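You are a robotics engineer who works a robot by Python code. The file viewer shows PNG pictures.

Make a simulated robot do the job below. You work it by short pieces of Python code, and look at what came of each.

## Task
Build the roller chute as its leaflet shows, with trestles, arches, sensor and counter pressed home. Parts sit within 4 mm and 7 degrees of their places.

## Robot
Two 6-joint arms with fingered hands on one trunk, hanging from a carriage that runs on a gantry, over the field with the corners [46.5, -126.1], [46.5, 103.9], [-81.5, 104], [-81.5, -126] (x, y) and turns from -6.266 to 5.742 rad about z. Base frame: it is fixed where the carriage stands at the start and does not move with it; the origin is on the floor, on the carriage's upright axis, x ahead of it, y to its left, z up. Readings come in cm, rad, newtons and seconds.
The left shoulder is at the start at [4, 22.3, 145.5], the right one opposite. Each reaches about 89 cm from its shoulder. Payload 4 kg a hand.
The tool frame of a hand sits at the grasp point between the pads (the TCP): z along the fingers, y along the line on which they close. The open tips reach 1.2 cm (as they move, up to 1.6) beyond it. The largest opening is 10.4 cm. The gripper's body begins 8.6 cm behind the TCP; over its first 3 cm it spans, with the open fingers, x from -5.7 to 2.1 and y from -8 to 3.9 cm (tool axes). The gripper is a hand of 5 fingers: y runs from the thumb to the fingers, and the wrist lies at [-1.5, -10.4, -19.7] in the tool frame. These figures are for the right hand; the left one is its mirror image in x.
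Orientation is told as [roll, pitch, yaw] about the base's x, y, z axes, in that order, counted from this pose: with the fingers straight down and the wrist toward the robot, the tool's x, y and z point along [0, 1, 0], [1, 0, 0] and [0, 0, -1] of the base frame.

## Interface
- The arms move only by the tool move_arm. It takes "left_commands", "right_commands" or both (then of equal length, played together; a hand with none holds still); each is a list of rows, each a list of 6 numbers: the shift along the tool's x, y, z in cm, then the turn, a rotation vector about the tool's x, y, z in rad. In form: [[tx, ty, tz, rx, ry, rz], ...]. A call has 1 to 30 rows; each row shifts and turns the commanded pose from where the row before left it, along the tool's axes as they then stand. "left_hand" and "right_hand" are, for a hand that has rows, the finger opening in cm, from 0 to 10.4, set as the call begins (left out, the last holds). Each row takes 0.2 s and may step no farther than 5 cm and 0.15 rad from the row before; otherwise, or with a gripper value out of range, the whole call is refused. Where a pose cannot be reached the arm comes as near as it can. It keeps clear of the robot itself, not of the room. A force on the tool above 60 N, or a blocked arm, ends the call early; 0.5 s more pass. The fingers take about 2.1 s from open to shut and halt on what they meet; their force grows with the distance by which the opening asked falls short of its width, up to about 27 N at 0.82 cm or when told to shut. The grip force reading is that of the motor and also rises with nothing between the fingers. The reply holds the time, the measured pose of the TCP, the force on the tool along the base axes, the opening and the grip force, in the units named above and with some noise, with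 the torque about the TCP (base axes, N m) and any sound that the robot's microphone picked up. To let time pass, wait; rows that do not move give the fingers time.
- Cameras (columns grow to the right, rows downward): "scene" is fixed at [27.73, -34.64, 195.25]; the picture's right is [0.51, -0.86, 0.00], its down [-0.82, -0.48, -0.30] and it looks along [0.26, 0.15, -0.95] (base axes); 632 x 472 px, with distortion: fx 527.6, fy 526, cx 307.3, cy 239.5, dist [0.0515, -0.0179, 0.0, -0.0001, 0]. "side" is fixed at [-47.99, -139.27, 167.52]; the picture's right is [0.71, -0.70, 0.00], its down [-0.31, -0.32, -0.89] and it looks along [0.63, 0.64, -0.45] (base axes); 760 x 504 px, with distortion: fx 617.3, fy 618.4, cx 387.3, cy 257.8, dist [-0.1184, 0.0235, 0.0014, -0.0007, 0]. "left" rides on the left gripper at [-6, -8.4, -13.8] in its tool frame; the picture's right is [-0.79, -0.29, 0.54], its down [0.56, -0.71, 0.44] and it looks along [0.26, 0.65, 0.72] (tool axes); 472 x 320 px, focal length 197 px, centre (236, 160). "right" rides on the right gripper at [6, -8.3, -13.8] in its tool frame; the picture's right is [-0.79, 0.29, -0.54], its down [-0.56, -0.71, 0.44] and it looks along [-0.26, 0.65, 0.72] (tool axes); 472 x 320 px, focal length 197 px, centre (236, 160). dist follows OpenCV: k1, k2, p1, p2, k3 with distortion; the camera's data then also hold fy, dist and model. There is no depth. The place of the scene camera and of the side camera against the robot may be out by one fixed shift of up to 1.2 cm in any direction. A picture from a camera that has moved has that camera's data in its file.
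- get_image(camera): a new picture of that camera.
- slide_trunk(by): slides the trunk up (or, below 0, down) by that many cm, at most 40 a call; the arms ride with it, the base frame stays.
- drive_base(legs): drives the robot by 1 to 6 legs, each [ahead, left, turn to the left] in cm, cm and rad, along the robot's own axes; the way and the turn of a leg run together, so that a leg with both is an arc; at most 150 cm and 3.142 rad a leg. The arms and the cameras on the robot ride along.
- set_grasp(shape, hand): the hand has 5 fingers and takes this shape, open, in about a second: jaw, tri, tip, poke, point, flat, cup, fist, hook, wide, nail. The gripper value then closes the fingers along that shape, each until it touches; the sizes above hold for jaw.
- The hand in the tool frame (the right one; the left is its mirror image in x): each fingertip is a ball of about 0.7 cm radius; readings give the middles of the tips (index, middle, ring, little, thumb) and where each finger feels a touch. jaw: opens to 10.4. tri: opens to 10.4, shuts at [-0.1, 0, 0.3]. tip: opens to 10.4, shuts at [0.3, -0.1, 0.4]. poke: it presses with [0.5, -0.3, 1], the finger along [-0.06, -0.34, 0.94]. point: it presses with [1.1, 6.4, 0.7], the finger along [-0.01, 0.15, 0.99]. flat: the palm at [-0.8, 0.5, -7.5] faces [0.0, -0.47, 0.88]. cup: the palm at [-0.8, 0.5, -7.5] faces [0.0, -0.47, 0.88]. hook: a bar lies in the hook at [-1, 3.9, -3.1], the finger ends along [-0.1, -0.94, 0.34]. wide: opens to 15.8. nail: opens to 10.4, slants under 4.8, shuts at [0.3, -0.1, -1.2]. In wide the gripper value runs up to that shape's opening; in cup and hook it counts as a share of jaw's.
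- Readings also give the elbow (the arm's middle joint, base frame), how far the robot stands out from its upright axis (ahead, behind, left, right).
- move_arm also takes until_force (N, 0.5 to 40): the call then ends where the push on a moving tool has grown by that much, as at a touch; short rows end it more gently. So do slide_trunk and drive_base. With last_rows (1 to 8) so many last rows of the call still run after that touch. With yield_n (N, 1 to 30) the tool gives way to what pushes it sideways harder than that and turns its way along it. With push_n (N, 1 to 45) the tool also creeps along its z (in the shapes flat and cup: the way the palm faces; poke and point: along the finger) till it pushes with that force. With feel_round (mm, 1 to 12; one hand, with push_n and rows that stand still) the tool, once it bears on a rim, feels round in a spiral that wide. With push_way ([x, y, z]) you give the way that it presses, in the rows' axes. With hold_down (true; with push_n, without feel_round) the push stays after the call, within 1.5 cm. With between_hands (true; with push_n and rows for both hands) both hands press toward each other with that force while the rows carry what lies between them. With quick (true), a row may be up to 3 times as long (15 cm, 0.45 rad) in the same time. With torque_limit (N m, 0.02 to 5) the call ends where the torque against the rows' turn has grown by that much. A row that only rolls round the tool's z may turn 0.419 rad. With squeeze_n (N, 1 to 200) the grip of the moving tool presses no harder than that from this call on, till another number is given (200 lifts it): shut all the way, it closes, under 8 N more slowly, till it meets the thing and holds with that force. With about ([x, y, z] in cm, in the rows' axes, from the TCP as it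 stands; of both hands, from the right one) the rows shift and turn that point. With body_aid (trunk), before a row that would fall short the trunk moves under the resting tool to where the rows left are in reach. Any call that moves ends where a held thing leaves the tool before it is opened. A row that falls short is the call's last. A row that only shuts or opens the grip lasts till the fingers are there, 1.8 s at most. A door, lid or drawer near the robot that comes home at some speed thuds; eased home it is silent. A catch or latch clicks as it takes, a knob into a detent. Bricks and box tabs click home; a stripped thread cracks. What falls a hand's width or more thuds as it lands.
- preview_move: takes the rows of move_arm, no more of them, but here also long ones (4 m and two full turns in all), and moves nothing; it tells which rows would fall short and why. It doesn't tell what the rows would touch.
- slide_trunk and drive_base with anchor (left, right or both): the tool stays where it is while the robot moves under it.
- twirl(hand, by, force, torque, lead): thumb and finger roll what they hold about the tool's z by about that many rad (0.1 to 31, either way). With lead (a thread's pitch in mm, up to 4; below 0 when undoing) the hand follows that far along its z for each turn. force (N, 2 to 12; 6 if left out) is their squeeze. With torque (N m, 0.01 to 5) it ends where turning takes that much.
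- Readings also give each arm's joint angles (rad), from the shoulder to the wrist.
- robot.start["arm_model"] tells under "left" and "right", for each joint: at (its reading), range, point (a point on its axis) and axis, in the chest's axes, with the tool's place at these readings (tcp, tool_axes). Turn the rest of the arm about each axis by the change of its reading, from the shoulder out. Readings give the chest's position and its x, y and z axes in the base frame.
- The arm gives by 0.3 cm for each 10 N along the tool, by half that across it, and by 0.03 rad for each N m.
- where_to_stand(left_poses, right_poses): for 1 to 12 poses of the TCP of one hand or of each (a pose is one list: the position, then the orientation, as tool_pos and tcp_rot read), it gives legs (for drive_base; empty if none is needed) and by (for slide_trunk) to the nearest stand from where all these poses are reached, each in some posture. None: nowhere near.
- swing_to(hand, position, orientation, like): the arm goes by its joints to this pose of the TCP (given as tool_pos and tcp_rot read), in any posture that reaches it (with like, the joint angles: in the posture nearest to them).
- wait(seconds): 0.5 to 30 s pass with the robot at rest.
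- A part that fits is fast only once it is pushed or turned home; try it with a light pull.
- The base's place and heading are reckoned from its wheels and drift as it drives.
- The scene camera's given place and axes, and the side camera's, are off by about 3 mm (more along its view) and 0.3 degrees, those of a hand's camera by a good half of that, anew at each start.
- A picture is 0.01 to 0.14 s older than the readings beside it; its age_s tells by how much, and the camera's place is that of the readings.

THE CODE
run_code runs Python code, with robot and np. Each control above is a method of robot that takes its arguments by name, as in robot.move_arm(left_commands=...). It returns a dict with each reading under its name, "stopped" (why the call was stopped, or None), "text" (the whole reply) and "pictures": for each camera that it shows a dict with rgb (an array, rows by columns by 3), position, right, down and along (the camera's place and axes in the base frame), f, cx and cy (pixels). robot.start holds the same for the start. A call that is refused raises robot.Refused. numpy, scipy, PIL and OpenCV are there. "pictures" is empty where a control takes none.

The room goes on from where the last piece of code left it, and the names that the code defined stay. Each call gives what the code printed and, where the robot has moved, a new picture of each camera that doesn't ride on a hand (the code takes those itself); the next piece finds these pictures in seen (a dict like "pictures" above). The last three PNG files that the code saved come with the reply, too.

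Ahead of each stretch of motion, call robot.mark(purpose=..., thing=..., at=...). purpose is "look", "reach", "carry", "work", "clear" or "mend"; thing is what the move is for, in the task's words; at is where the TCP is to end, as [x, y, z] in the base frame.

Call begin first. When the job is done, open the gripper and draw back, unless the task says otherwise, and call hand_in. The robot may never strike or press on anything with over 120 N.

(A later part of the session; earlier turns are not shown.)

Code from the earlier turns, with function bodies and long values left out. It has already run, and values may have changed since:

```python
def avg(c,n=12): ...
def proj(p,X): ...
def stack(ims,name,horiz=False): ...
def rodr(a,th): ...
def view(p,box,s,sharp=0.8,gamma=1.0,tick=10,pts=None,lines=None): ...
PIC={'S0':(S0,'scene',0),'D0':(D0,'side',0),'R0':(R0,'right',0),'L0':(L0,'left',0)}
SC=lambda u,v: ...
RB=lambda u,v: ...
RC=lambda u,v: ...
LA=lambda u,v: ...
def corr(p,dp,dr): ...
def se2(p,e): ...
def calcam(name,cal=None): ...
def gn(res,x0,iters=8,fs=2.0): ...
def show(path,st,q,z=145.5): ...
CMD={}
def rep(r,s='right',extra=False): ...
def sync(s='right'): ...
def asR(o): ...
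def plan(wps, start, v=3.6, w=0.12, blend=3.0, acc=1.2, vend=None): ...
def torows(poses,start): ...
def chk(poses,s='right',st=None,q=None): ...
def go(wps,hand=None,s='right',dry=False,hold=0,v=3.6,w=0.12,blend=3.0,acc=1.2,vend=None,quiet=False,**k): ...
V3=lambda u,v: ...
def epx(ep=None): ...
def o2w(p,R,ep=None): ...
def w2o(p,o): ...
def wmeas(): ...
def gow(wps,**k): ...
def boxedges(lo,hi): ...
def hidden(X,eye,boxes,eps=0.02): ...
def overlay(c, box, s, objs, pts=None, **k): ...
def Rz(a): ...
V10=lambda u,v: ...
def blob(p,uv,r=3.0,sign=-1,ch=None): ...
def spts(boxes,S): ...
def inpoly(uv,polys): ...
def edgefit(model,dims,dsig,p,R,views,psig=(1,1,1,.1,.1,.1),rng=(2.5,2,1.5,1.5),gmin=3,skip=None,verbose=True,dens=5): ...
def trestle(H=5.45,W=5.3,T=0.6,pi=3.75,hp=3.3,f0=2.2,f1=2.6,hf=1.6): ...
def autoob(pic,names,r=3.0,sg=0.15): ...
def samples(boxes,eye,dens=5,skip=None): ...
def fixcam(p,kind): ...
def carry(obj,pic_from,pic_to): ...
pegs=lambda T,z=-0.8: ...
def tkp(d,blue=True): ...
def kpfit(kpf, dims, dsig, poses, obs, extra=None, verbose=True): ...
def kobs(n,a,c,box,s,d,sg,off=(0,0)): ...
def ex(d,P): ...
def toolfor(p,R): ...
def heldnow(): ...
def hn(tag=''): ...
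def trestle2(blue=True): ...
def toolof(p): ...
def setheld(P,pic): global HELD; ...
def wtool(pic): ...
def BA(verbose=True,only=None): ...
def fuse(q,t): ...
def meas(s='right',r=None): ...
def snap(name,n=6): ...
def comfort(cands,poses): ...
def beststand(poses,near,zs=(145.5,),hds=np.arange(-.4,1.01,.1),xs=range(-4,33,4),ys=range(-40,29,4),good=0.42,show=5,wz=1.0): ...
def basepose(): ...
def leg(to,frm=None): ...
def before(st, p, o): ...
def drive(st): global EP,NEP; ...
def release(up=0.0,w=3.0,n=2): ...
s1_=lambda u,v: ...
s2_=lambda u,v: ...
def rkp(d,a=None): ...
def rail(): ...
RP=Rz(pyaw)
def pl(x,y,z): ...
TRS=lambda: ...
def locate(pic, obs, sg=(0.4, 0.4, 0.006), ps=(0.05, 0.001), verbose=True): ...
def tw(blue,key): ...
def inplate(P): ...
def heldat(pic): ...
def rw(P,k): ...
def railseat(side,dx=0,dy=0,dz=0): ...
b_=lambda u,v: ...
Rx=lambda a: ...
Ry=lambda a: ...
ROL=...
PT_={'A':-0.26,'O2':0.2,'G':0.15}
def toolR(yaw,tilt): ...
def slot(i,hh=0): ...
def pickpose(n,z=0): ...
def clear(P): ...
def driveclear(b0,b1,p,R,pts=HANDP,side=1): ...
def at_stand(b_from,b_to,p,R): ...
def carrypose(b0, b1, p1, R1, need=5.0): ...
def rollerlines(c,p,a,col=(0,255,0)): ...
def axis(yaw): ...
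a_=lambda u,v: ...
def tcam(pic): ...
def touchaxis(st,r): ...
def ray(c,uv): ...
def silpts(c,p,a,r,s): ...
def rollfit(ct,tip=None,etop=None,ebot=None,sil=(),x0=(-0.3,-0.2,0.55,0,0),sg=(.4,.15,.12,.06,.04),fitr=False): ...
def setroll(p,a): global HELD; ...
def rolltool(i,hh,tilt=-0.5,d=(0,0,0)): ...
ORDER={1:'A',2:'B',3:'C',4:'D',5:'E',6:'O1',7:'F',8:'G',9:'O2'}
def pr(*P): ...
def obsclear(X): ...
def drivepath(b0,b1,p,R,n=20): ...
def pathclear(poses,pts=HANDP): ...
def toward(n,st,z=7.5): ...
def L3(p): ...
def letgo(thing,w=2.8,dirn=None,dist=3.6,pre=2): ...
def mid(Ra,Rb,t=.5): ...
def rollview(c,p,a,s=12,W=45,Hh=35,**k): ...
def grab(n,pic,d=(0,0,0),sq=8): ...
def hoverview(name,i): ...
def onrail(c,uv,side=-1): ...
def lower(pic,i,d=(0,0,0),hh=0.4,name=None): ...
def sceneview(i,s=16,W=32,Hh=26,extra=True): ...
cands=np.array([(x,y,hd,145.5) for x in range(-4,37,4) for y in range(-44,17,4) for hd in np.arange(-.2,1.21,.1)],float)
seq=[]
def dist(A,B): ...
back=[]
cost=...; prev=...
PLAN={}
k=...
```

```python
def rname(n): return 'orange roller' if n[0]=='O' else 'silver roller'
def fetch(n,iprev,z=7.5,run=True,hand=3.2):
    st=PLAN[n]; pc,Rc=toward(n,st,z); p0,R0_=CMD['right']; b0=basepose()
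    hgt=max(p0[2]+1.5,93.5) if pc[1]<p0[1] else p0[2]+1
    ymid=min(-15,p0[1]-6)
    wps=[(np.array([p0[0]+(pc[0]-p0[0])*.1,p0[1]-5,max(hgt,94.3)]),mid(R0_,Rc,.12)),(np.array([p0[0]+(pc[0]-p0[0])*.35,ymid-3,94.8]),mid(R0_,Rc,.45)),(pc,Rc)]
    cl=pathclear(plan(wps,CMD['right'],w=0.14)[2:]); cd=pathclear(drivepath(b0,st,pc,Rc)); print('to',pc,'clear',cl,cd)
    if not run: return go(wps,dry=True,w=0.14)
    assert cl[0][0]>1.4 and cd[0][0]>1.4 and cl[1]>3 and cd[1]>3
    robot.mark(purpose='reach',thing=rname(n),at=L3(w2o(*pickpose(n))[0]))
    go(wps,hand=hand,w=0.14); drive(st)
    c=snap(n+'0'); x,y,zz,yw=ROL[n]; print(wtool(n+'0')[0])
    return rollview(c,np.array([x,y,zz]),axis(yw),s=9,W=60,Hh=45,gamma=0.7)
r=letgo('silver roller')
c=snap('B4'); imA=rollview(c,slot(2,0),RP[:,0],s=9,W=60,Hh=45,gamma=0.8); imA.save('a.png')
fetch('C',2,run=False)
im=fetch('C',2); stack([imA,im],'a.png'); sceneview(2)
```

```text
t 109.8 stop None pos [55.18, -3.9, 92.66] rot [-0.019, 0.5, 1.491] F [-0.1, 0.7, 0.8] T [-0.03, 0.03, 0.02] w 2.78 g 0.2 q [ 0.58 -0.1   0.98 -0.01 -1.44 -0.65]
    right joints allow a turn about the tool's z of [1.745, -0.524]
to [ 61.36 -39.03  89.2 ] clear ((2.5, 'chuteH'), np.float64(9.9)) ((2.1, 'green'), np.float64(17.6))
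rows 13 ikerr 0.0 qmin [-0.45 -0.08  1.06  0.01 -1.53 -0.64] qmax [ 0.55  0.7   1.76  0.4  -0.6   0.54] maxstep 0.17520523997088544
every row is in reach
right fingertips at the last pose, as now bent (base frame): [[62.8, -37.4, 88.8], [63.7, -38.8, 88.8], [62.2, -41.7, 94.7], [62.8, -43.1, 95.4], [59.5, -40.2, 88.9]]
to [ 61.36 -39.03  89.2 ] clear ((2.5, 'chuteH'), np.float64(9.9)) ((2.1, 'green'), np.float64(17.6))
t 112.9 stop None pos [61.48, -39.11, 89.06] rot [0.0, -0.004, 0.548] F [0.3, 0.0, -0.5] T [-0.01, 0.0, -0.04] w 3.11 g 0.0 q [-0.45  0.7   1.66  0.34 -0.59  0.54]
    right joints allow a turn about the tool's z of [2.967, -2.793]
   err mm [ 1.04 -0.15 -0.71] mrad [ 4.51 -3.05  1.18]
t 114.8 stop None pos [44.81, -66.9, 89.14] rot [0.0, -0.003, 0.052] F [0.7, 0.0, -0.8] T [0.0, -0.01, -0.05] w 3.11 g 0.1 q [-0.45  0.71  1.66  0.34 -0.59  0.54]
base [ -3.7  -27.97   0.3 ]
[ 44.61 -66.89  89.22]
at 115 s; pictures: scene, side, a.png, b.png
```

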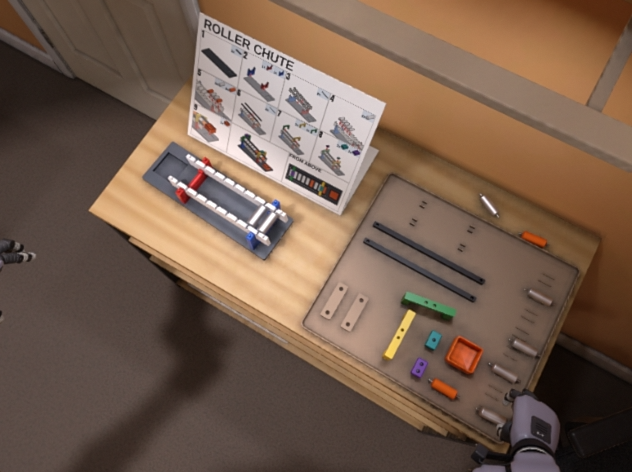

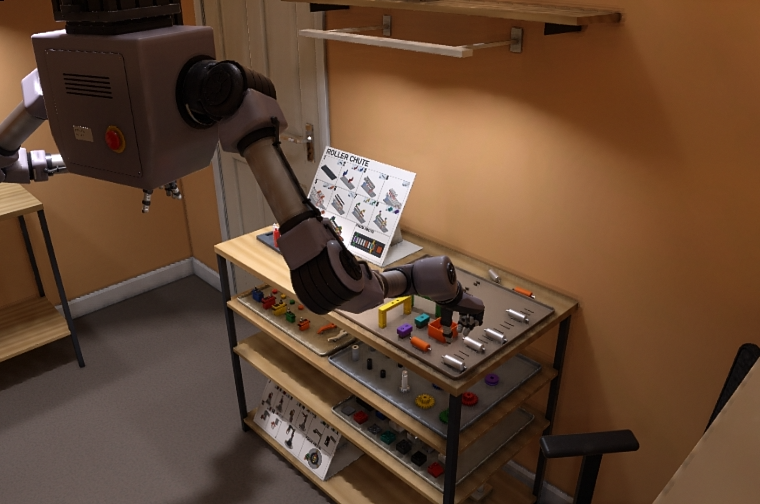

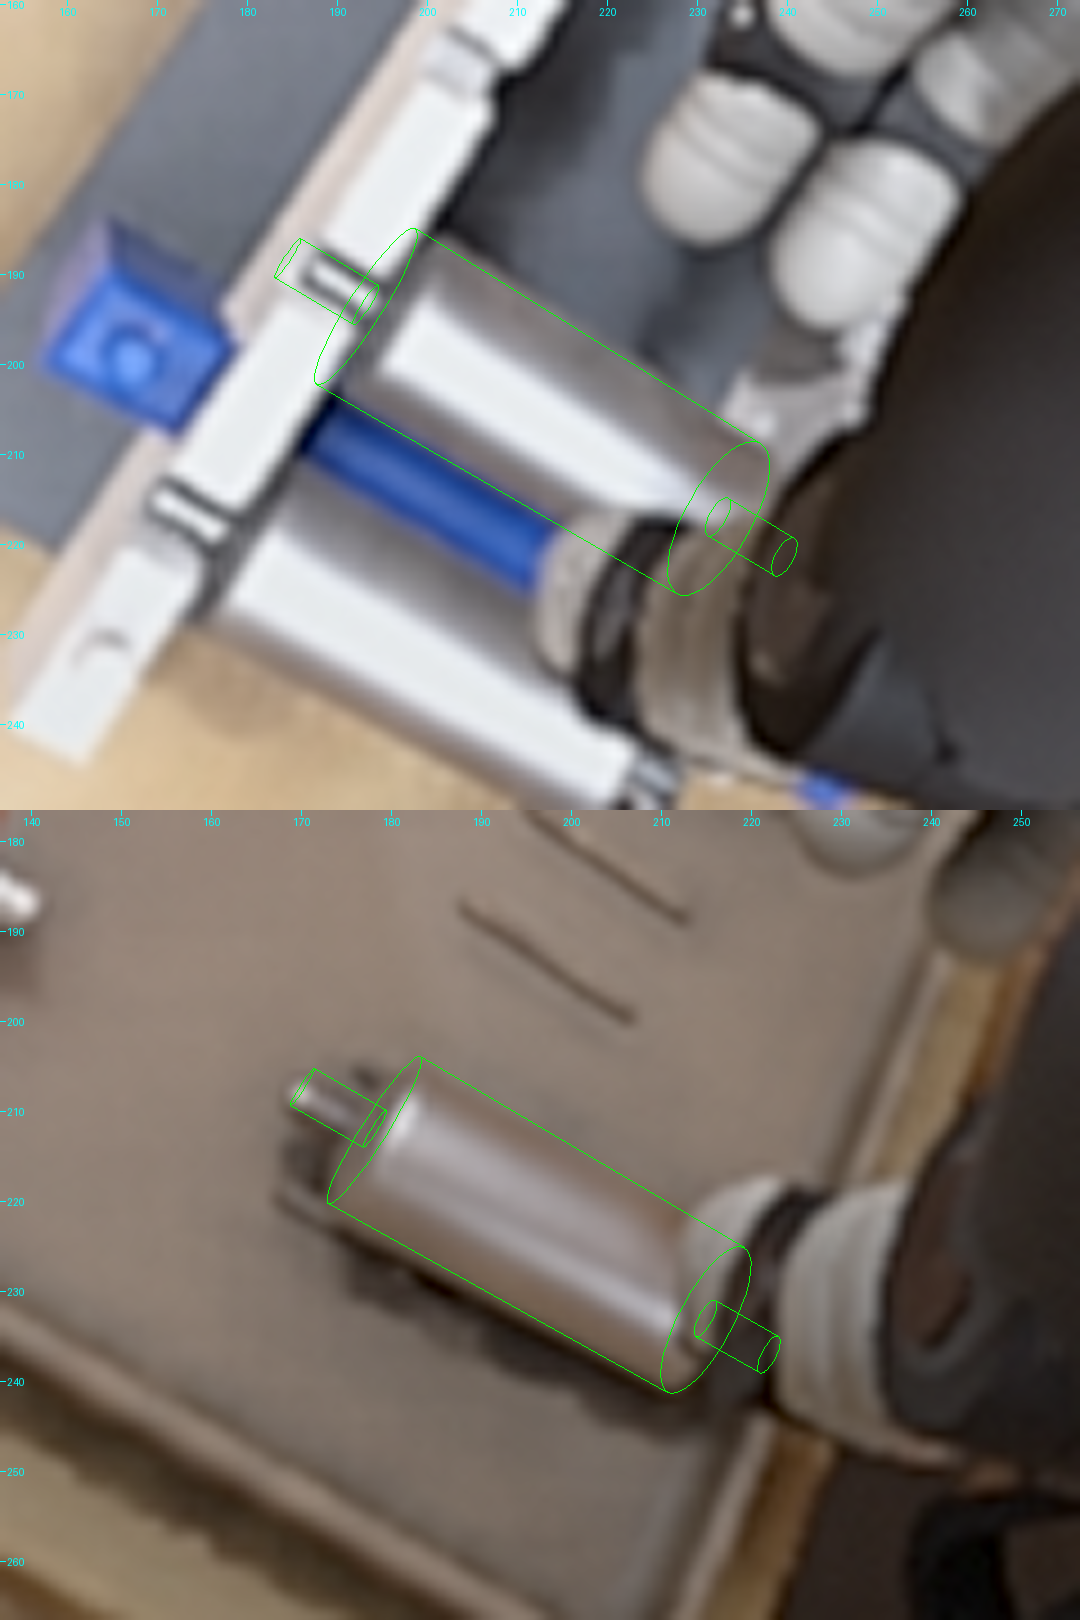

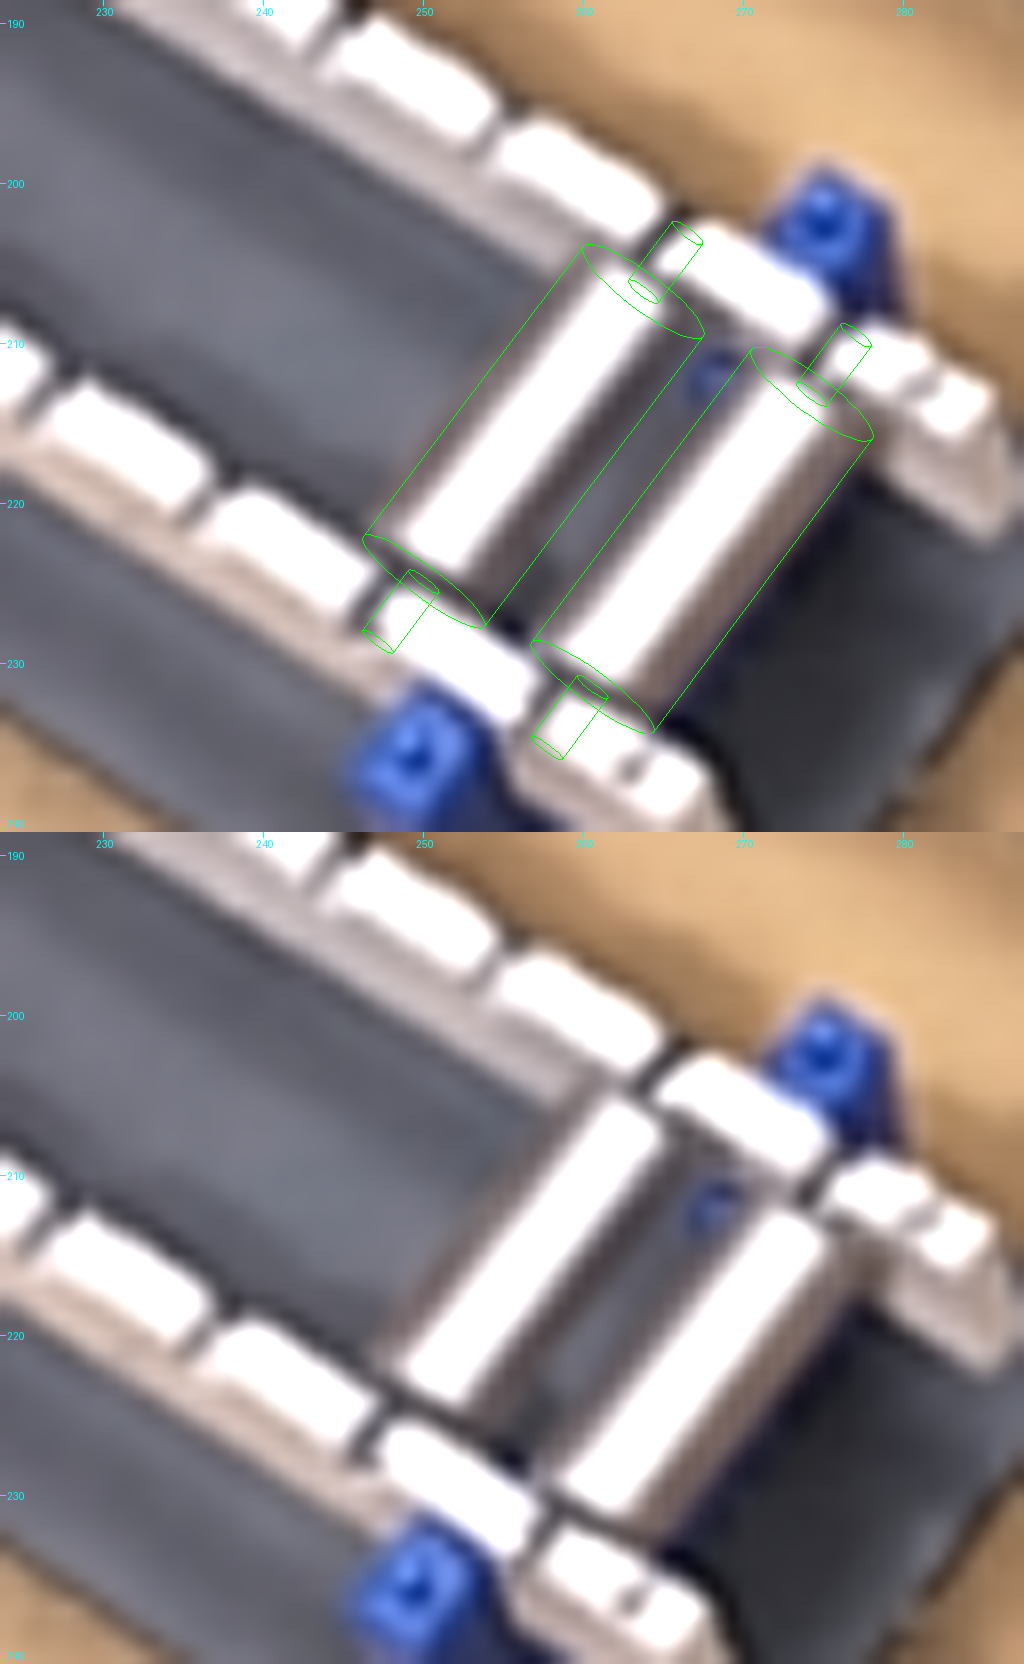

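```python
def bring(n,i,run=True,zc=94.2,lift=8.0):
    st=PLAN[i]; b0=basepose(); p0,R0_=CMD['right']; P1=w2o(*rolltool(i,2.2))
    pc,Rc=carrypose(b0,st,np.array([P1[0][0],P1[0][1]-0.5,zc]),P1[1],need=4)
    wps=[(p0+[0,0,lift],R0_),(np.r_[p0[:2]+(pc-p0)[:2]*.4,zc-.5],mid(R0_,Rc,.4)),(pc,Rc)]
    poses=plan(wps,CMD['right'],w=0.14); cl=pathclear(poses[3:]); cd=pathclear(drivepath(b0,st,pc,Rc)); print('to',pc,'clear',cl,cd)
    if not run: return go(wps,dry=True,w=0.14)
    assert cl[0][0]>1.4 and cd[0][0]>1.2 and cl[1]>3 and cd[1]>3
    robot.mark(purpose='carry',thing=rname(n),at=L3(w2o(*rolltool(i,0.5))[0]))
    go(wps,w=0.14); drive(st)
    p0=CMD['right'][0]; wps=[P1] if np.linalg.norm((p0-P1[0])[:2])<1.5 else [(np.r_[P1[0][:2],zc],P1[1]),P1]
    r=go(wps,hold=2,v=2.2,acc=0.9,vend=0.6); print(r.get('right_touch'))
    return hoverview(n+'2',i)
r=grab('C','C0',(0,0.05,0.03))
assert 1.2<r['right_width']<2.1
setroll([-0.25,-0.1,0.42],[1,0.0,0])
bring('C',3,run=False)
c=bring('C',3)
```

```text
t 116.4 stop None pos [44.65, -66.88, 81.68] rot [0.0, -0.001, 0.052] F [-0.2, -0.9, 0.2] T [0.03, 0.0, -0.01] w 3.11 g 0.1 q [-0.3   0.54  1.38  0.39 -0.47  0.28]
    right joints allow a turn about the tool's z of [2.793, -1.571]
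   err mm [ 0.4  -0.08 -0.75] mrad [ 2.01 -4.71  3.25]
t 117.7 stop None pos [44.7, -66.85, 81.68] rot [0.0, -0.003, 0.052] F [0.3, -0.7, 0.3] T [-0.03, -0.03, 0.01] w 1.68 g 7.9 q [-0.3   0.54  1.38  0.39 -0.47  0.28]
    right_mean force [0.14, -0.15, 0.05]
    right_touch [[0.62, 0.7, 0.43], [-0.97, 0.64, 0.35], None, None, [-0.07, -1.31, 0.35]]
    right joints allow a turn about the tool's z of [2.793, -1.571]
to [ 57.7  -34.52  94.2 ] clear ((6.7, 'yellow'), np.float64(14.8)) ((2.5, 'chuteH'), np.float64(8.9))
rows 14 ikerr 0.0 qmin [-0.44 -0.05  0.94  0.06 -1.51 -0.78] qmax [ 0.64  0.69  1.76  0.44 -0.5   0.51] maxstep 0.17489249510087232
every row is in reach
right fingertips at the last pose, as now bent (base frame): [[57.6, -33.4, 93.1], [59.1, -34.2, 93.3], [61.0, -33.9, 99.3], [62.5, -34.5, 100.0], [56.9, -36.3, 94.8]]
to [ 57.7  -34.52  94.2 ] clear ((6.7, 'yellow'), np.float64(14.8)) ((2.5, 'chuteH'), np.float64(8.9))
t 121.0 stop None pos [57.74, -34.44, 94.14] rot [0.007, 0.501, 1.116] F [-0.1, -0.3, -0.7] T [0.0, 0.01, -0.02] w 1.52 g 8.2 q [ 0.64 -0.05  0.94  0.06 -1.48 -0.78]
    right_touch [[0.73, 0.64, 0.42], [-0.94, 0.56, 0.28], None, None, [0.08, -1.25, 0.33]]
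    right joints allow a turn about the tool's z of [1.92, -0.349]
   err mm [ 0.25  0.56 -0.39] mrad [1.82 2.4  4.72]
t 122.7 stop None pos [55.12, -2.08, 94.24] rot [0.003, 0.499, 1.513] F [-0.2, 0.6, -0.7] T [0.02, -0.03, 0.01] w 1.53 g 7.9 q [ 0.64 -0.05  0.94  0.06 -1.48 -0.78]
    right_touch [[0.74, 0.7, 0.29], [-0.93, 0.69, 0.36], None, None, [-0.13, -1.33, 0.3]]
base [ -4.14 -19.91   0.7 ]
t 124.1 stop None pos [55.25, -1.71, 90.55] rot [-0.001, 0.497, 1.503] F [-0.2, -0.1, 0.3] T [-0.04, 0.02, 0.01] w 1.53 g 8.2 q [ 0.67 -0.05  0.77  0.06 -1.33 -0.78]
    right_mean force [0.16, -0.24, -0.79]
    right_touch [[0.71, 0.7, 0.4], [-1.0, 0.64, 0.33], None, None, [-0.1, -1.27, 0.28]]
    right joints allow a turn about the tool's z of [1.745, -0.175]
   err mm [0.39 1.64 0.5 ] mrad [ 4.29 -3.37 -2.7 ]
[[0.71, 0.7, 0.4], [-1.0, 0.64, 0.33], None, None, [-0.1, -1.27, 0.28]]
rel slot [0.03 0.39 2.24] axis [-1.  0. -0.]
at 124 s; pictures: scene, side, a.png
```

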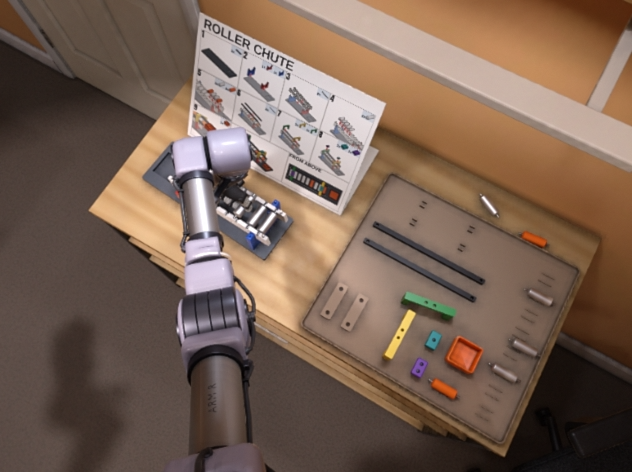

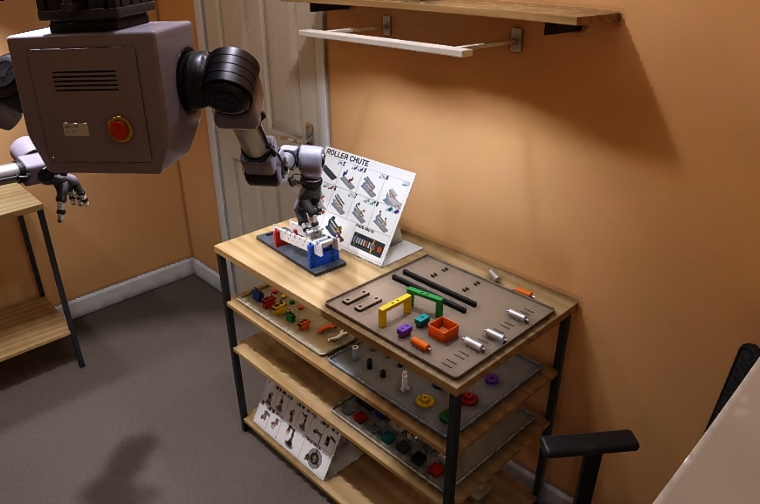

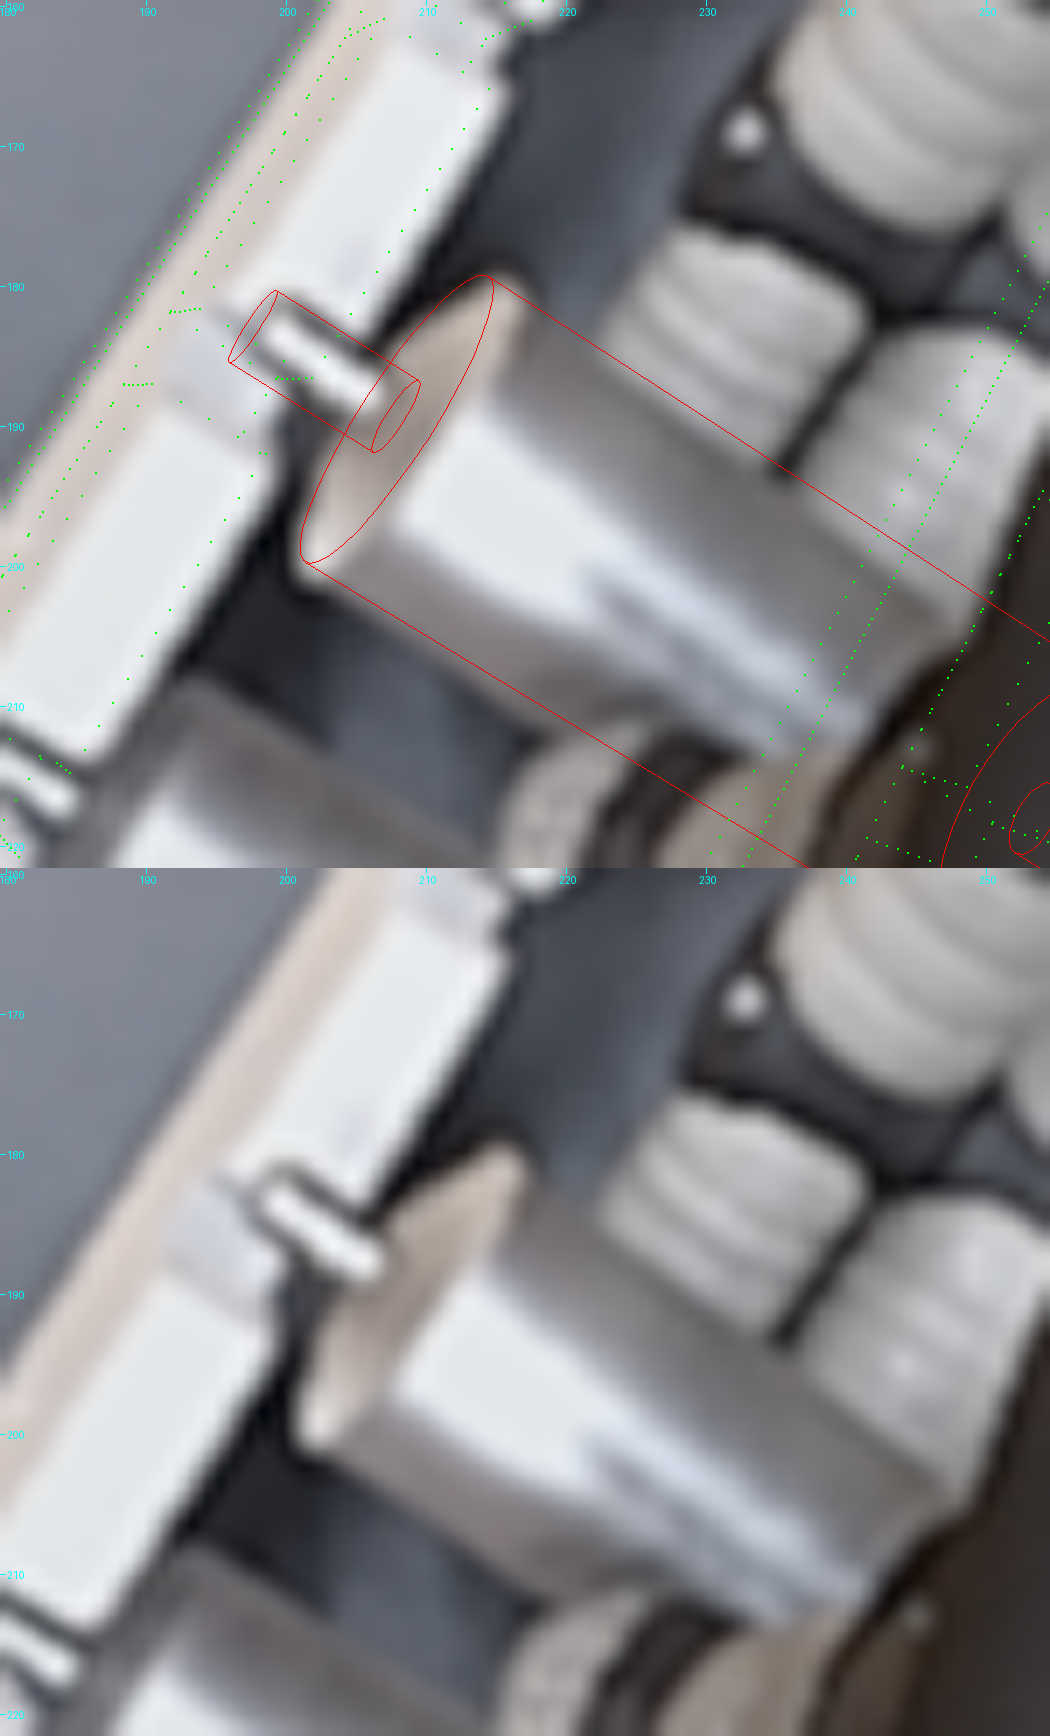

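```python
def refit(pic,i,tip,etop,ebot,sil,corners):
    c=calcam(pic); ct=tcam(pic); T=[t for t in PIC[pic][0]['st']['right_touch'] if t is not None]
    x0=(-0.3,(T[0][1]+T[1][1])/4+T[-1][1]/2,np.mean([t[2] for t in T])*0.5+0.22,0,0)
    p,a,_,_=rollfit(ct,tip,etop,ebot,sil,x0=x0,sg=(.3,.08,.07,.08,.03)); setroll(p,a)
    Q=np.array([onrail(c,uv) for uv in corners]); e=np.c_[Q[:,0]-np.sign(Q[:,0])*0.43,Q[:,2]-np.sign(Q[:,2])*0.37]; print('corners',Q.round(2).tolist(),'d',e.mean(0),e.std(0))
    hp,hR=heldat(pic); print('rel slot',RP.T@(hp-slot(i,0)),'axis',RP.T@hR[:,0])
    view(c,(180,160,255,222),10,gamma=0.8,lines=rollerlines(c,hp,hR[:,0],(255,0,0))).save('c.png')
    assert np.abs(e.mean(0)).max()<0.4 and e.std(0).max()<0.12
    return np.r_[e.mean(0),0]
d=refit('C2',3,(197.7,183),(216.7,179.7),(201.3,200.7),[(221.5,183),(235,194.5),(248,203.5),(205,202),(217,211)],[(216,166),(199.3,193.3),(190.7,188.7),(185.5,214)])
c=lower('C2',3,d+[-0.03,-0.04,0]); sceneview(3,s=12)
```

```text
centre [-0.29 -0.28  0.36] axis [ 1.    0.05 -0.01] r 1.0 pl 3.52 res [ 1.2 -0.3 -1.3  0.4  0.1 -0.8  1.9 -0.5  0.1 -0.6  0.5]
corners [[0.56, 3.93, -0.2], [0.55, 2.88, -0.35], [-0.33, 2.86, -0.39], [0.46, 2.13, 0.37]] d [0.1  0.04] [0.04 0.07]
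rel slot [0.07 0.25 2.38] axis [-1.    0.05 -0.02]
t 125.9 stop stopped in row 6 (right hand): the force on the tool changed by as much as was asked; the commanded pose now lies on the row's line, as far along as the tool got pos [55.18, -1.81, 88.85] rot [0.013, 0.508, 1.559] F [-0.2, -0.6, 0.5] T [-0.05, 0.01, 0.0] w 1.56 g 7.6 q [ 0.73 -0.05  0.6   0.08 -1.25 -0.84]
    right_touch [[0.73, 0.77, 0.46], [-1.02, 0.58, 0.26], None, None, [0.02, -1.37, 0.47]]
    right joints allow a turn about the tool's z of [1.571, 0.0]
    stopped in row 6 (right hand) the force on the tool changed by as much as was asked; the commanded pose now lies on the row's line, as far along as the tool got
rel slot [0.09 0.11 0.44] axis [-1.  0. -0.]
at 126 s; pictures: scene, side, c.png, a.png, b.png
```

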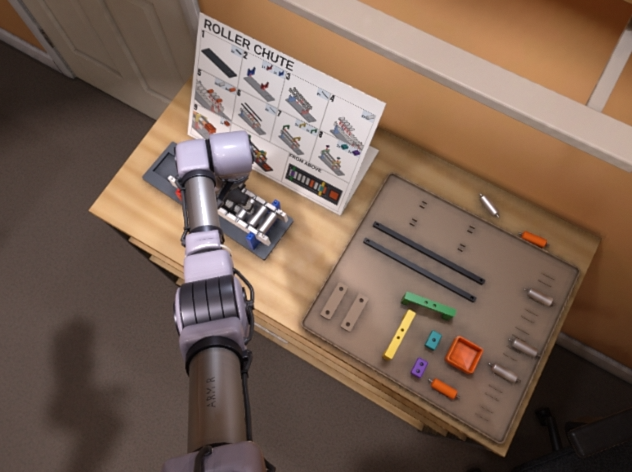

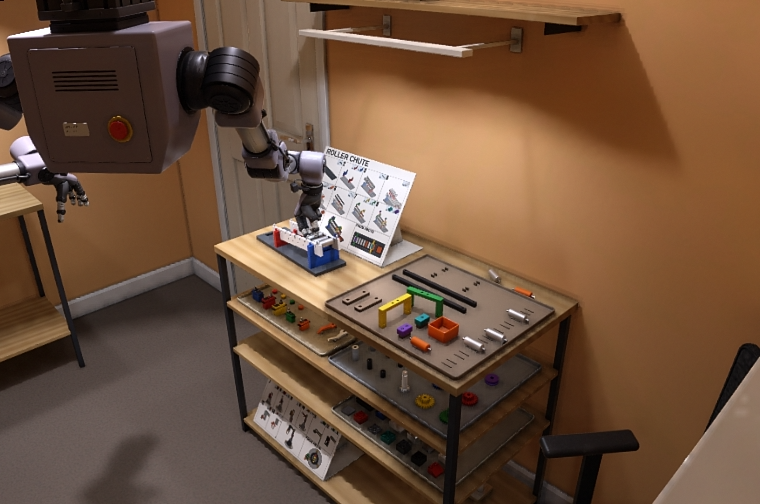

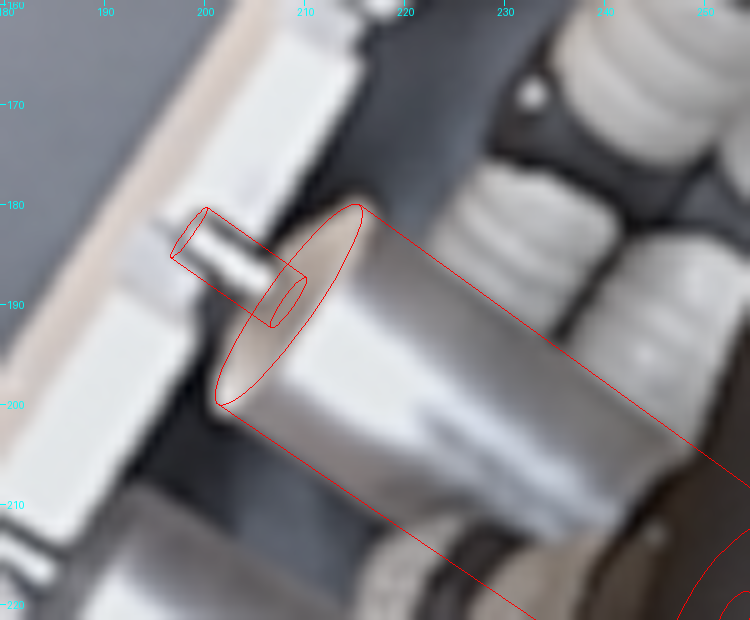

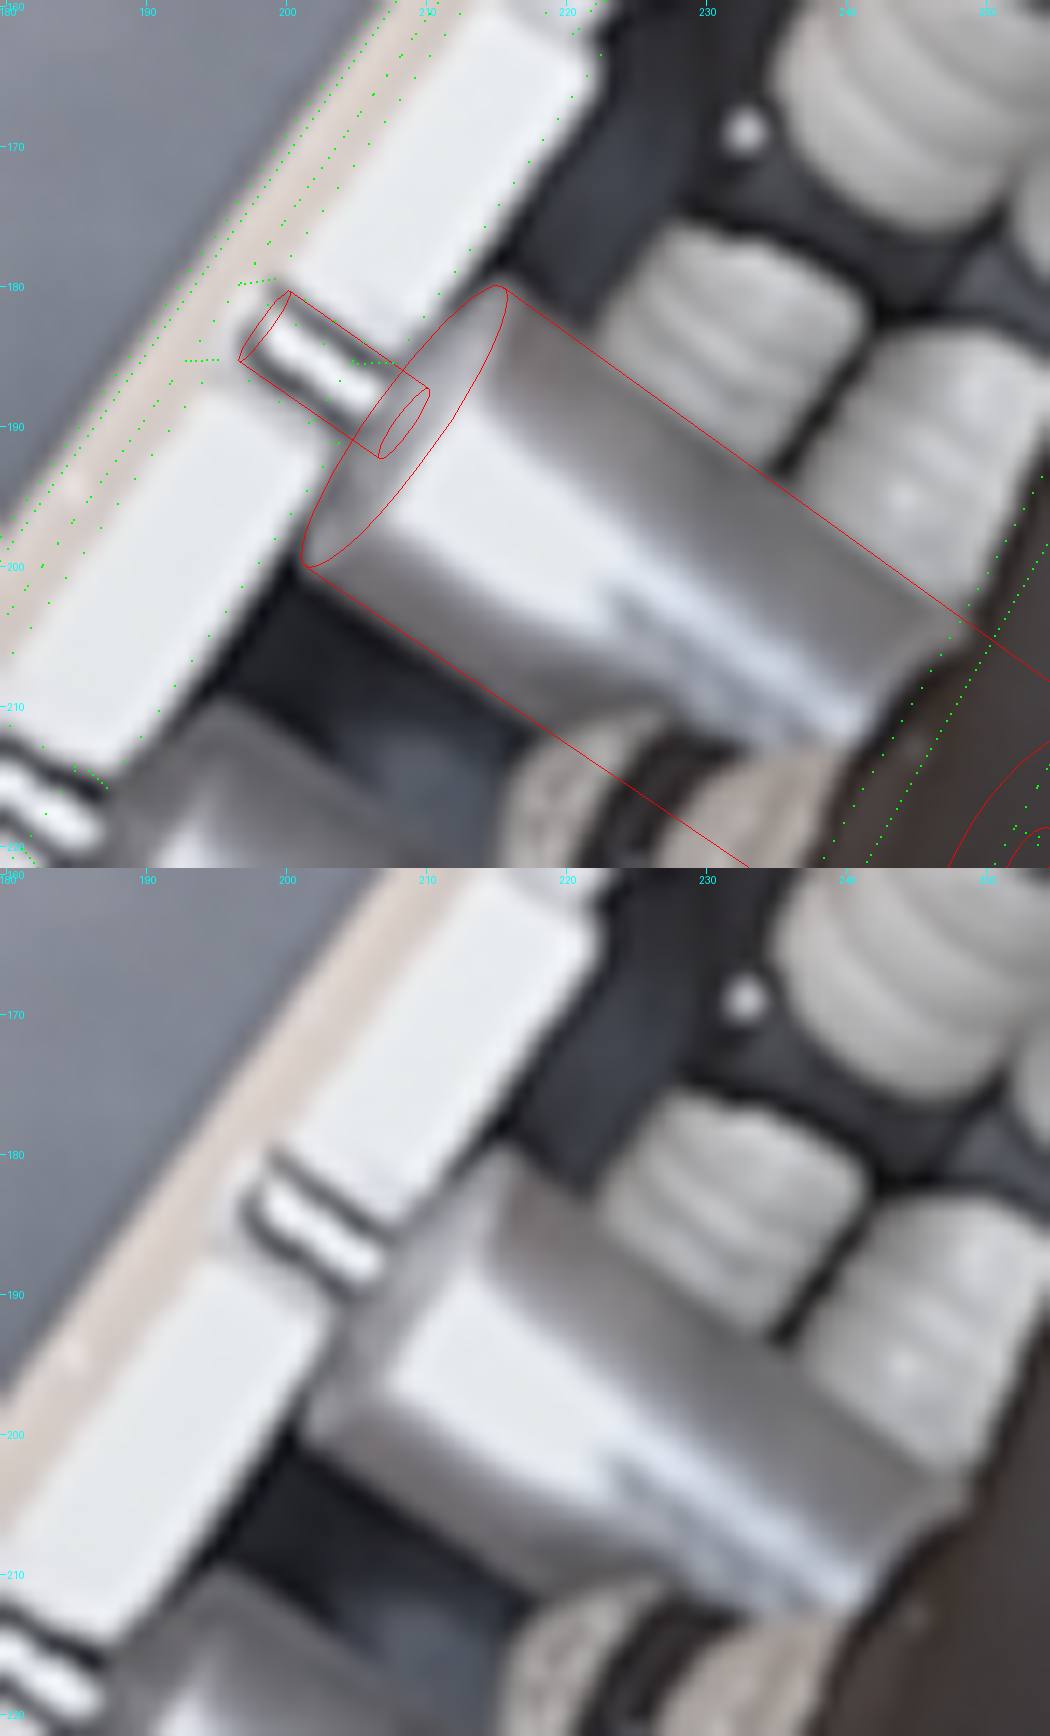

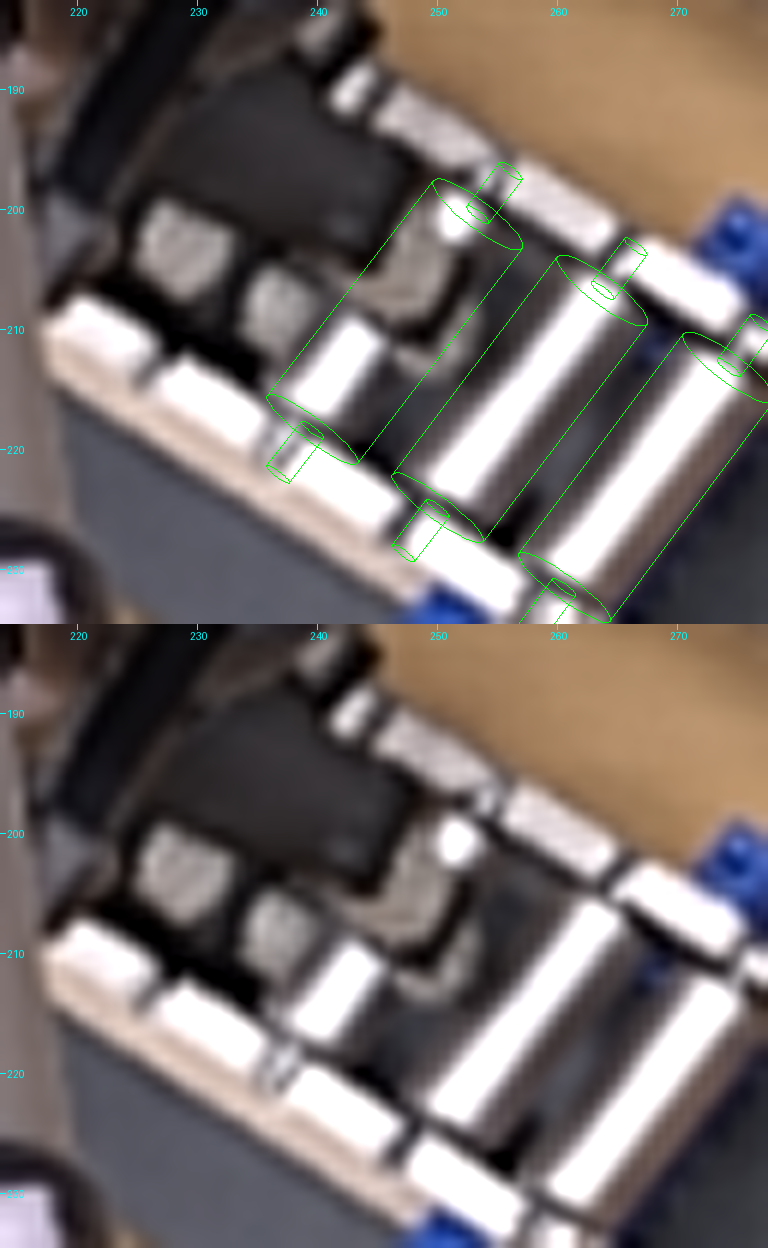

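```python
def nextroller(nprev,iprev,n,**k):
    letgo(rname(nprev)); c=snap(nprev+'4'); imA=rollview(c,slot(iprev,0),RP[:,0],s=7,W=60,Hh=40,gamma=0.8); imA.save('a.png')
    im=fetch(n,iprev,**k); stack([imA,im],'a.png'); sceneview(iprev,s=10)
nextroller('C',3,'D')
```

```text
t 128.6 stop None pos [55.28, -0.81, 92.21] rot [0.013, 0.506, 1.559] F [0.0, -0.5, 0.4] T [-0.03, 0.0, -0.01] w 2.63 g 0.0 q [ 0.71 -0.07  0.76  0.06 -1.38 -0.82]
    right joints allow a turn about the tool's z of [1.745, -0.175]
to [ 67.04 -39.05  89.2 ] clear ((2.6, 'chuteH'), np.float64(7.8)) ((2.5, 'green'), np.float64(16.2))
t 131.9 stop None pos [67.18, -39.03, 89.2] rot [0.002, 0.001, 0.395] F [0.0, 0.1, -0.3] T [0.02, 0.02, 0.01] w 2.94 g 0.0 q [-0.09  0.73  1.28  0.65 -0.63  0.19]
    right joints allow a turn about the tool's z of [2.094, -0.873]
   err mm [ 0.31 -0.04  0.13] mrad [ 0.87  1.29 -0.59]
t 133.7 stop None pos [53.92, -65.63, 89.25] rot [0.0, -0.001, -0.011] F [0.2, -1.4, 0.2] T [0.01, -0.04, 0.0] w 2.94 g 0.1 q [-0.09  0.73  1.29  0.65 -0.63  0.19]
base [ -4.19 -20.05   0.3 ]
[ 53.82 -65.64  89.31]
at 134 s; pictures: scene, side, a.png, b.png
```

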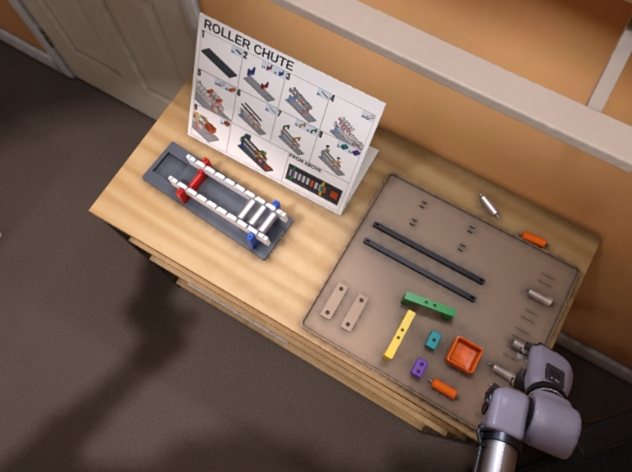

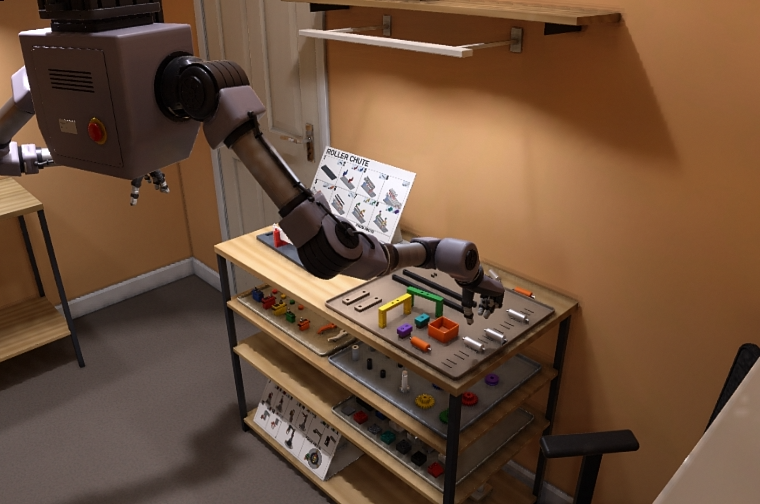

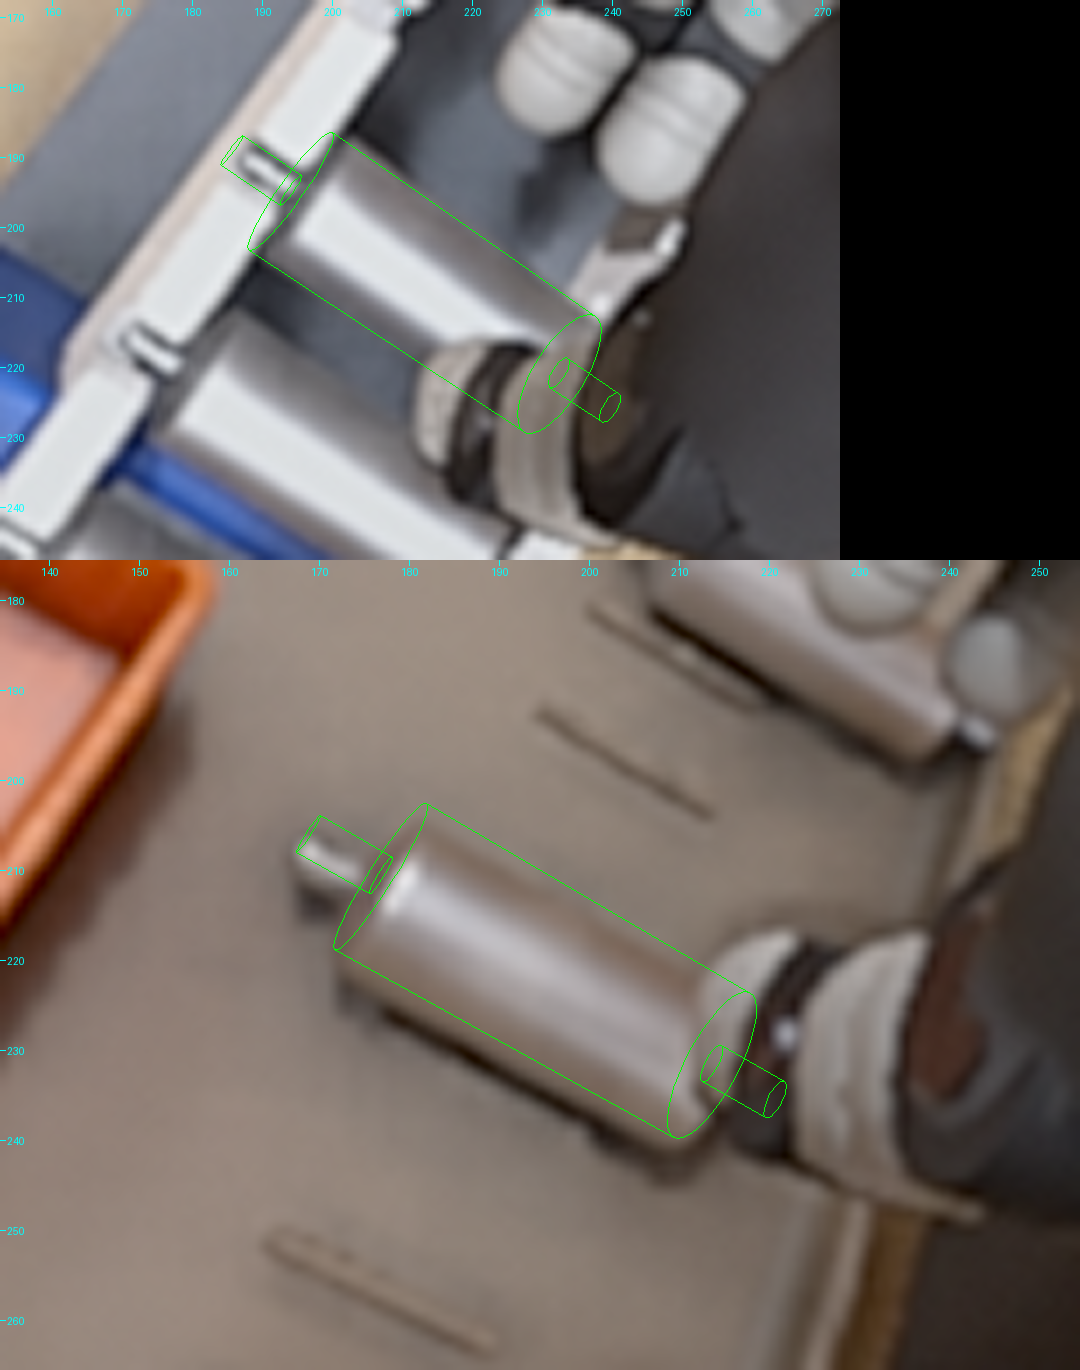

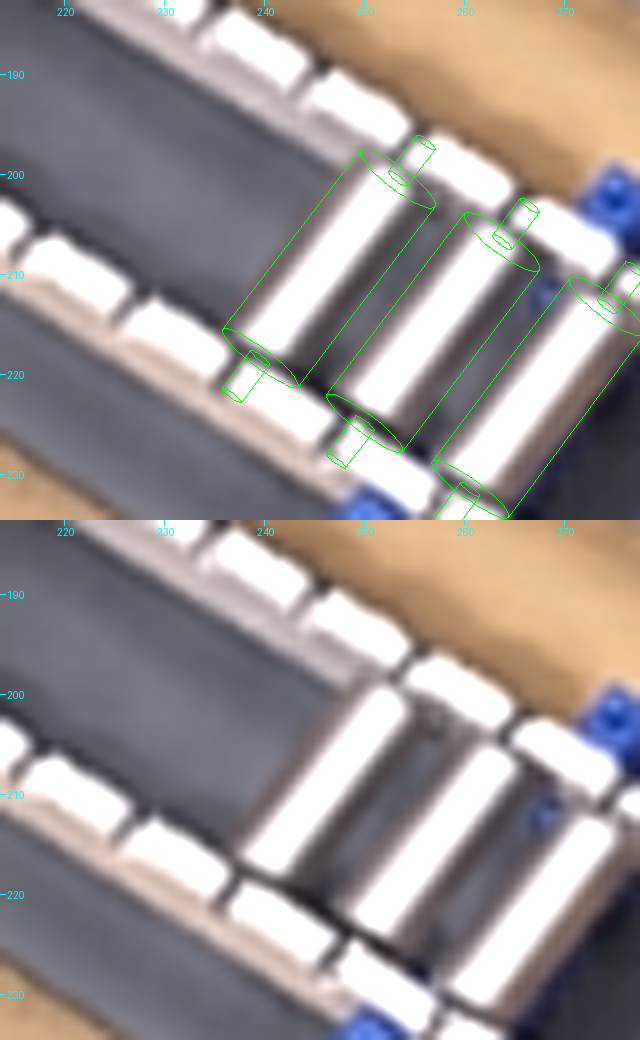

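```python
r=grab('D','D0',(-0.17,0,0.05))
assert 1.2<r['right_width']<2.1
T=r['right_touch']; setroll([-0.28,(T[0][1]+T[1][1])/4+T[4][1]/2,0.42],[1,0.02,0])
c=bring('D',4)
```

```text
t 135.1 stop None pos [53.73, -65.58, 81.79] rot [0.002, 0.001, -0.011] F [-0.1, 0.1, -0.5] T [-0.02, 0.03, -0.02] w 2.94 g 0.0 q [ 0.08  0.59  0.94  0.74 -0.49 -0.12]
    right joints allow a turn about the tool's z of [1.571, 0.0]
   err mm [-0.75 -0.54 -0.17] mrad [1.86 0.38 1.62]
t 136.2 stop None pos [53.72, -65.59, 81.8] rot [0.0, 0.001, -0.011] F [-1.0, -0.2, 0.4] T [-0.04, 0.01, 0.0] w 1.33 g 7.9 q [ 0.08  0.59  0.94  0.74 -0.49 -0.12]
    right_mean force [-0.19, -0.26, 0.3]
    right_touch [[0.73, 0.91, 0.35], [-0.97, 0.98, 0.41], None, None, [-0.03, -1.01, 0.44]]
    right joints allow a turn about the tool's z of [1.571, 0.0]
to [ 56.83 -27.99  94.2 ] clear ((5.8, 'green'), np.float64(11.6)) ((2.5, 'chuteH'), np.float64(9.4))
t 139.7 stop None pos [56.67, -27.89, 94.11] rot [0.016, 0.501, 1.132] F [-1.1, -0.1, -0.1] T [0.03, -0.01, 0.02] w 1.3 g 7.8 q [ 0.61 -0.04  1.    0.08 -1.52 -0.81]
    right_touch [[0.74, 1.0, 0.28], [-0.98, 0.88, 0.38], None, None, [0.06, -0.95, 0.36]]
    right joints allow a turn about the tool's z of [1.92, -0.524]
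   err mm [-1.16  1.31 -0.94] mrad [1.86 0.88 2.91]
t 141.5 stop None pos [55.25, 0.28, 94.02] rot [0.014, 0.5, 1.529] F [1.1, 0.6, -0.6] T [0.04, 0.0, 0.0] w 1.32 g 8.2 q [ 0.61 -0.04  1.    0.08 -1.51 -0.81]
    right_touch [[0.76, 0.84, 0.38], [-0.96, 0.94, 0.41], None, None, [0.01, -1.02, 0.35]]
base [ -3.73 -15.96   0.7 ]
t 142.8 stop None pos [55.35, 0.95, 90.39] rot [0.014, 0.503, 1.531] F [0.2, 1.0, -1.1] T [-0.02, -0.01, -0.03] w 1.32 g 7.9 q [ 0.65 -0.04  0.81  0.08 -1.36 -0.81]
    right_mean force [0.36, -0.21, -0.14]
    right_touch [[0.68, 0.89, 0.46], [-0.92, 1.02, 0.34], None, None, [0.03, -1.0, 0.21]]
    right joints allow a turn about the tool's z of [1.745, -0.175]
   err mm [0.15 0.32 0.37] mrad [-0.31  2.08  0.08]
[[0.68, 0.89, 0.46], [-0.92, 1.02, 0.34], None, None, [0.03, -1.0, 0.21]]
rel slot [0.01 0.25 2.23] axis [-1. -0.  0.]
at 143 s; pictures: scene, side, a.png
```

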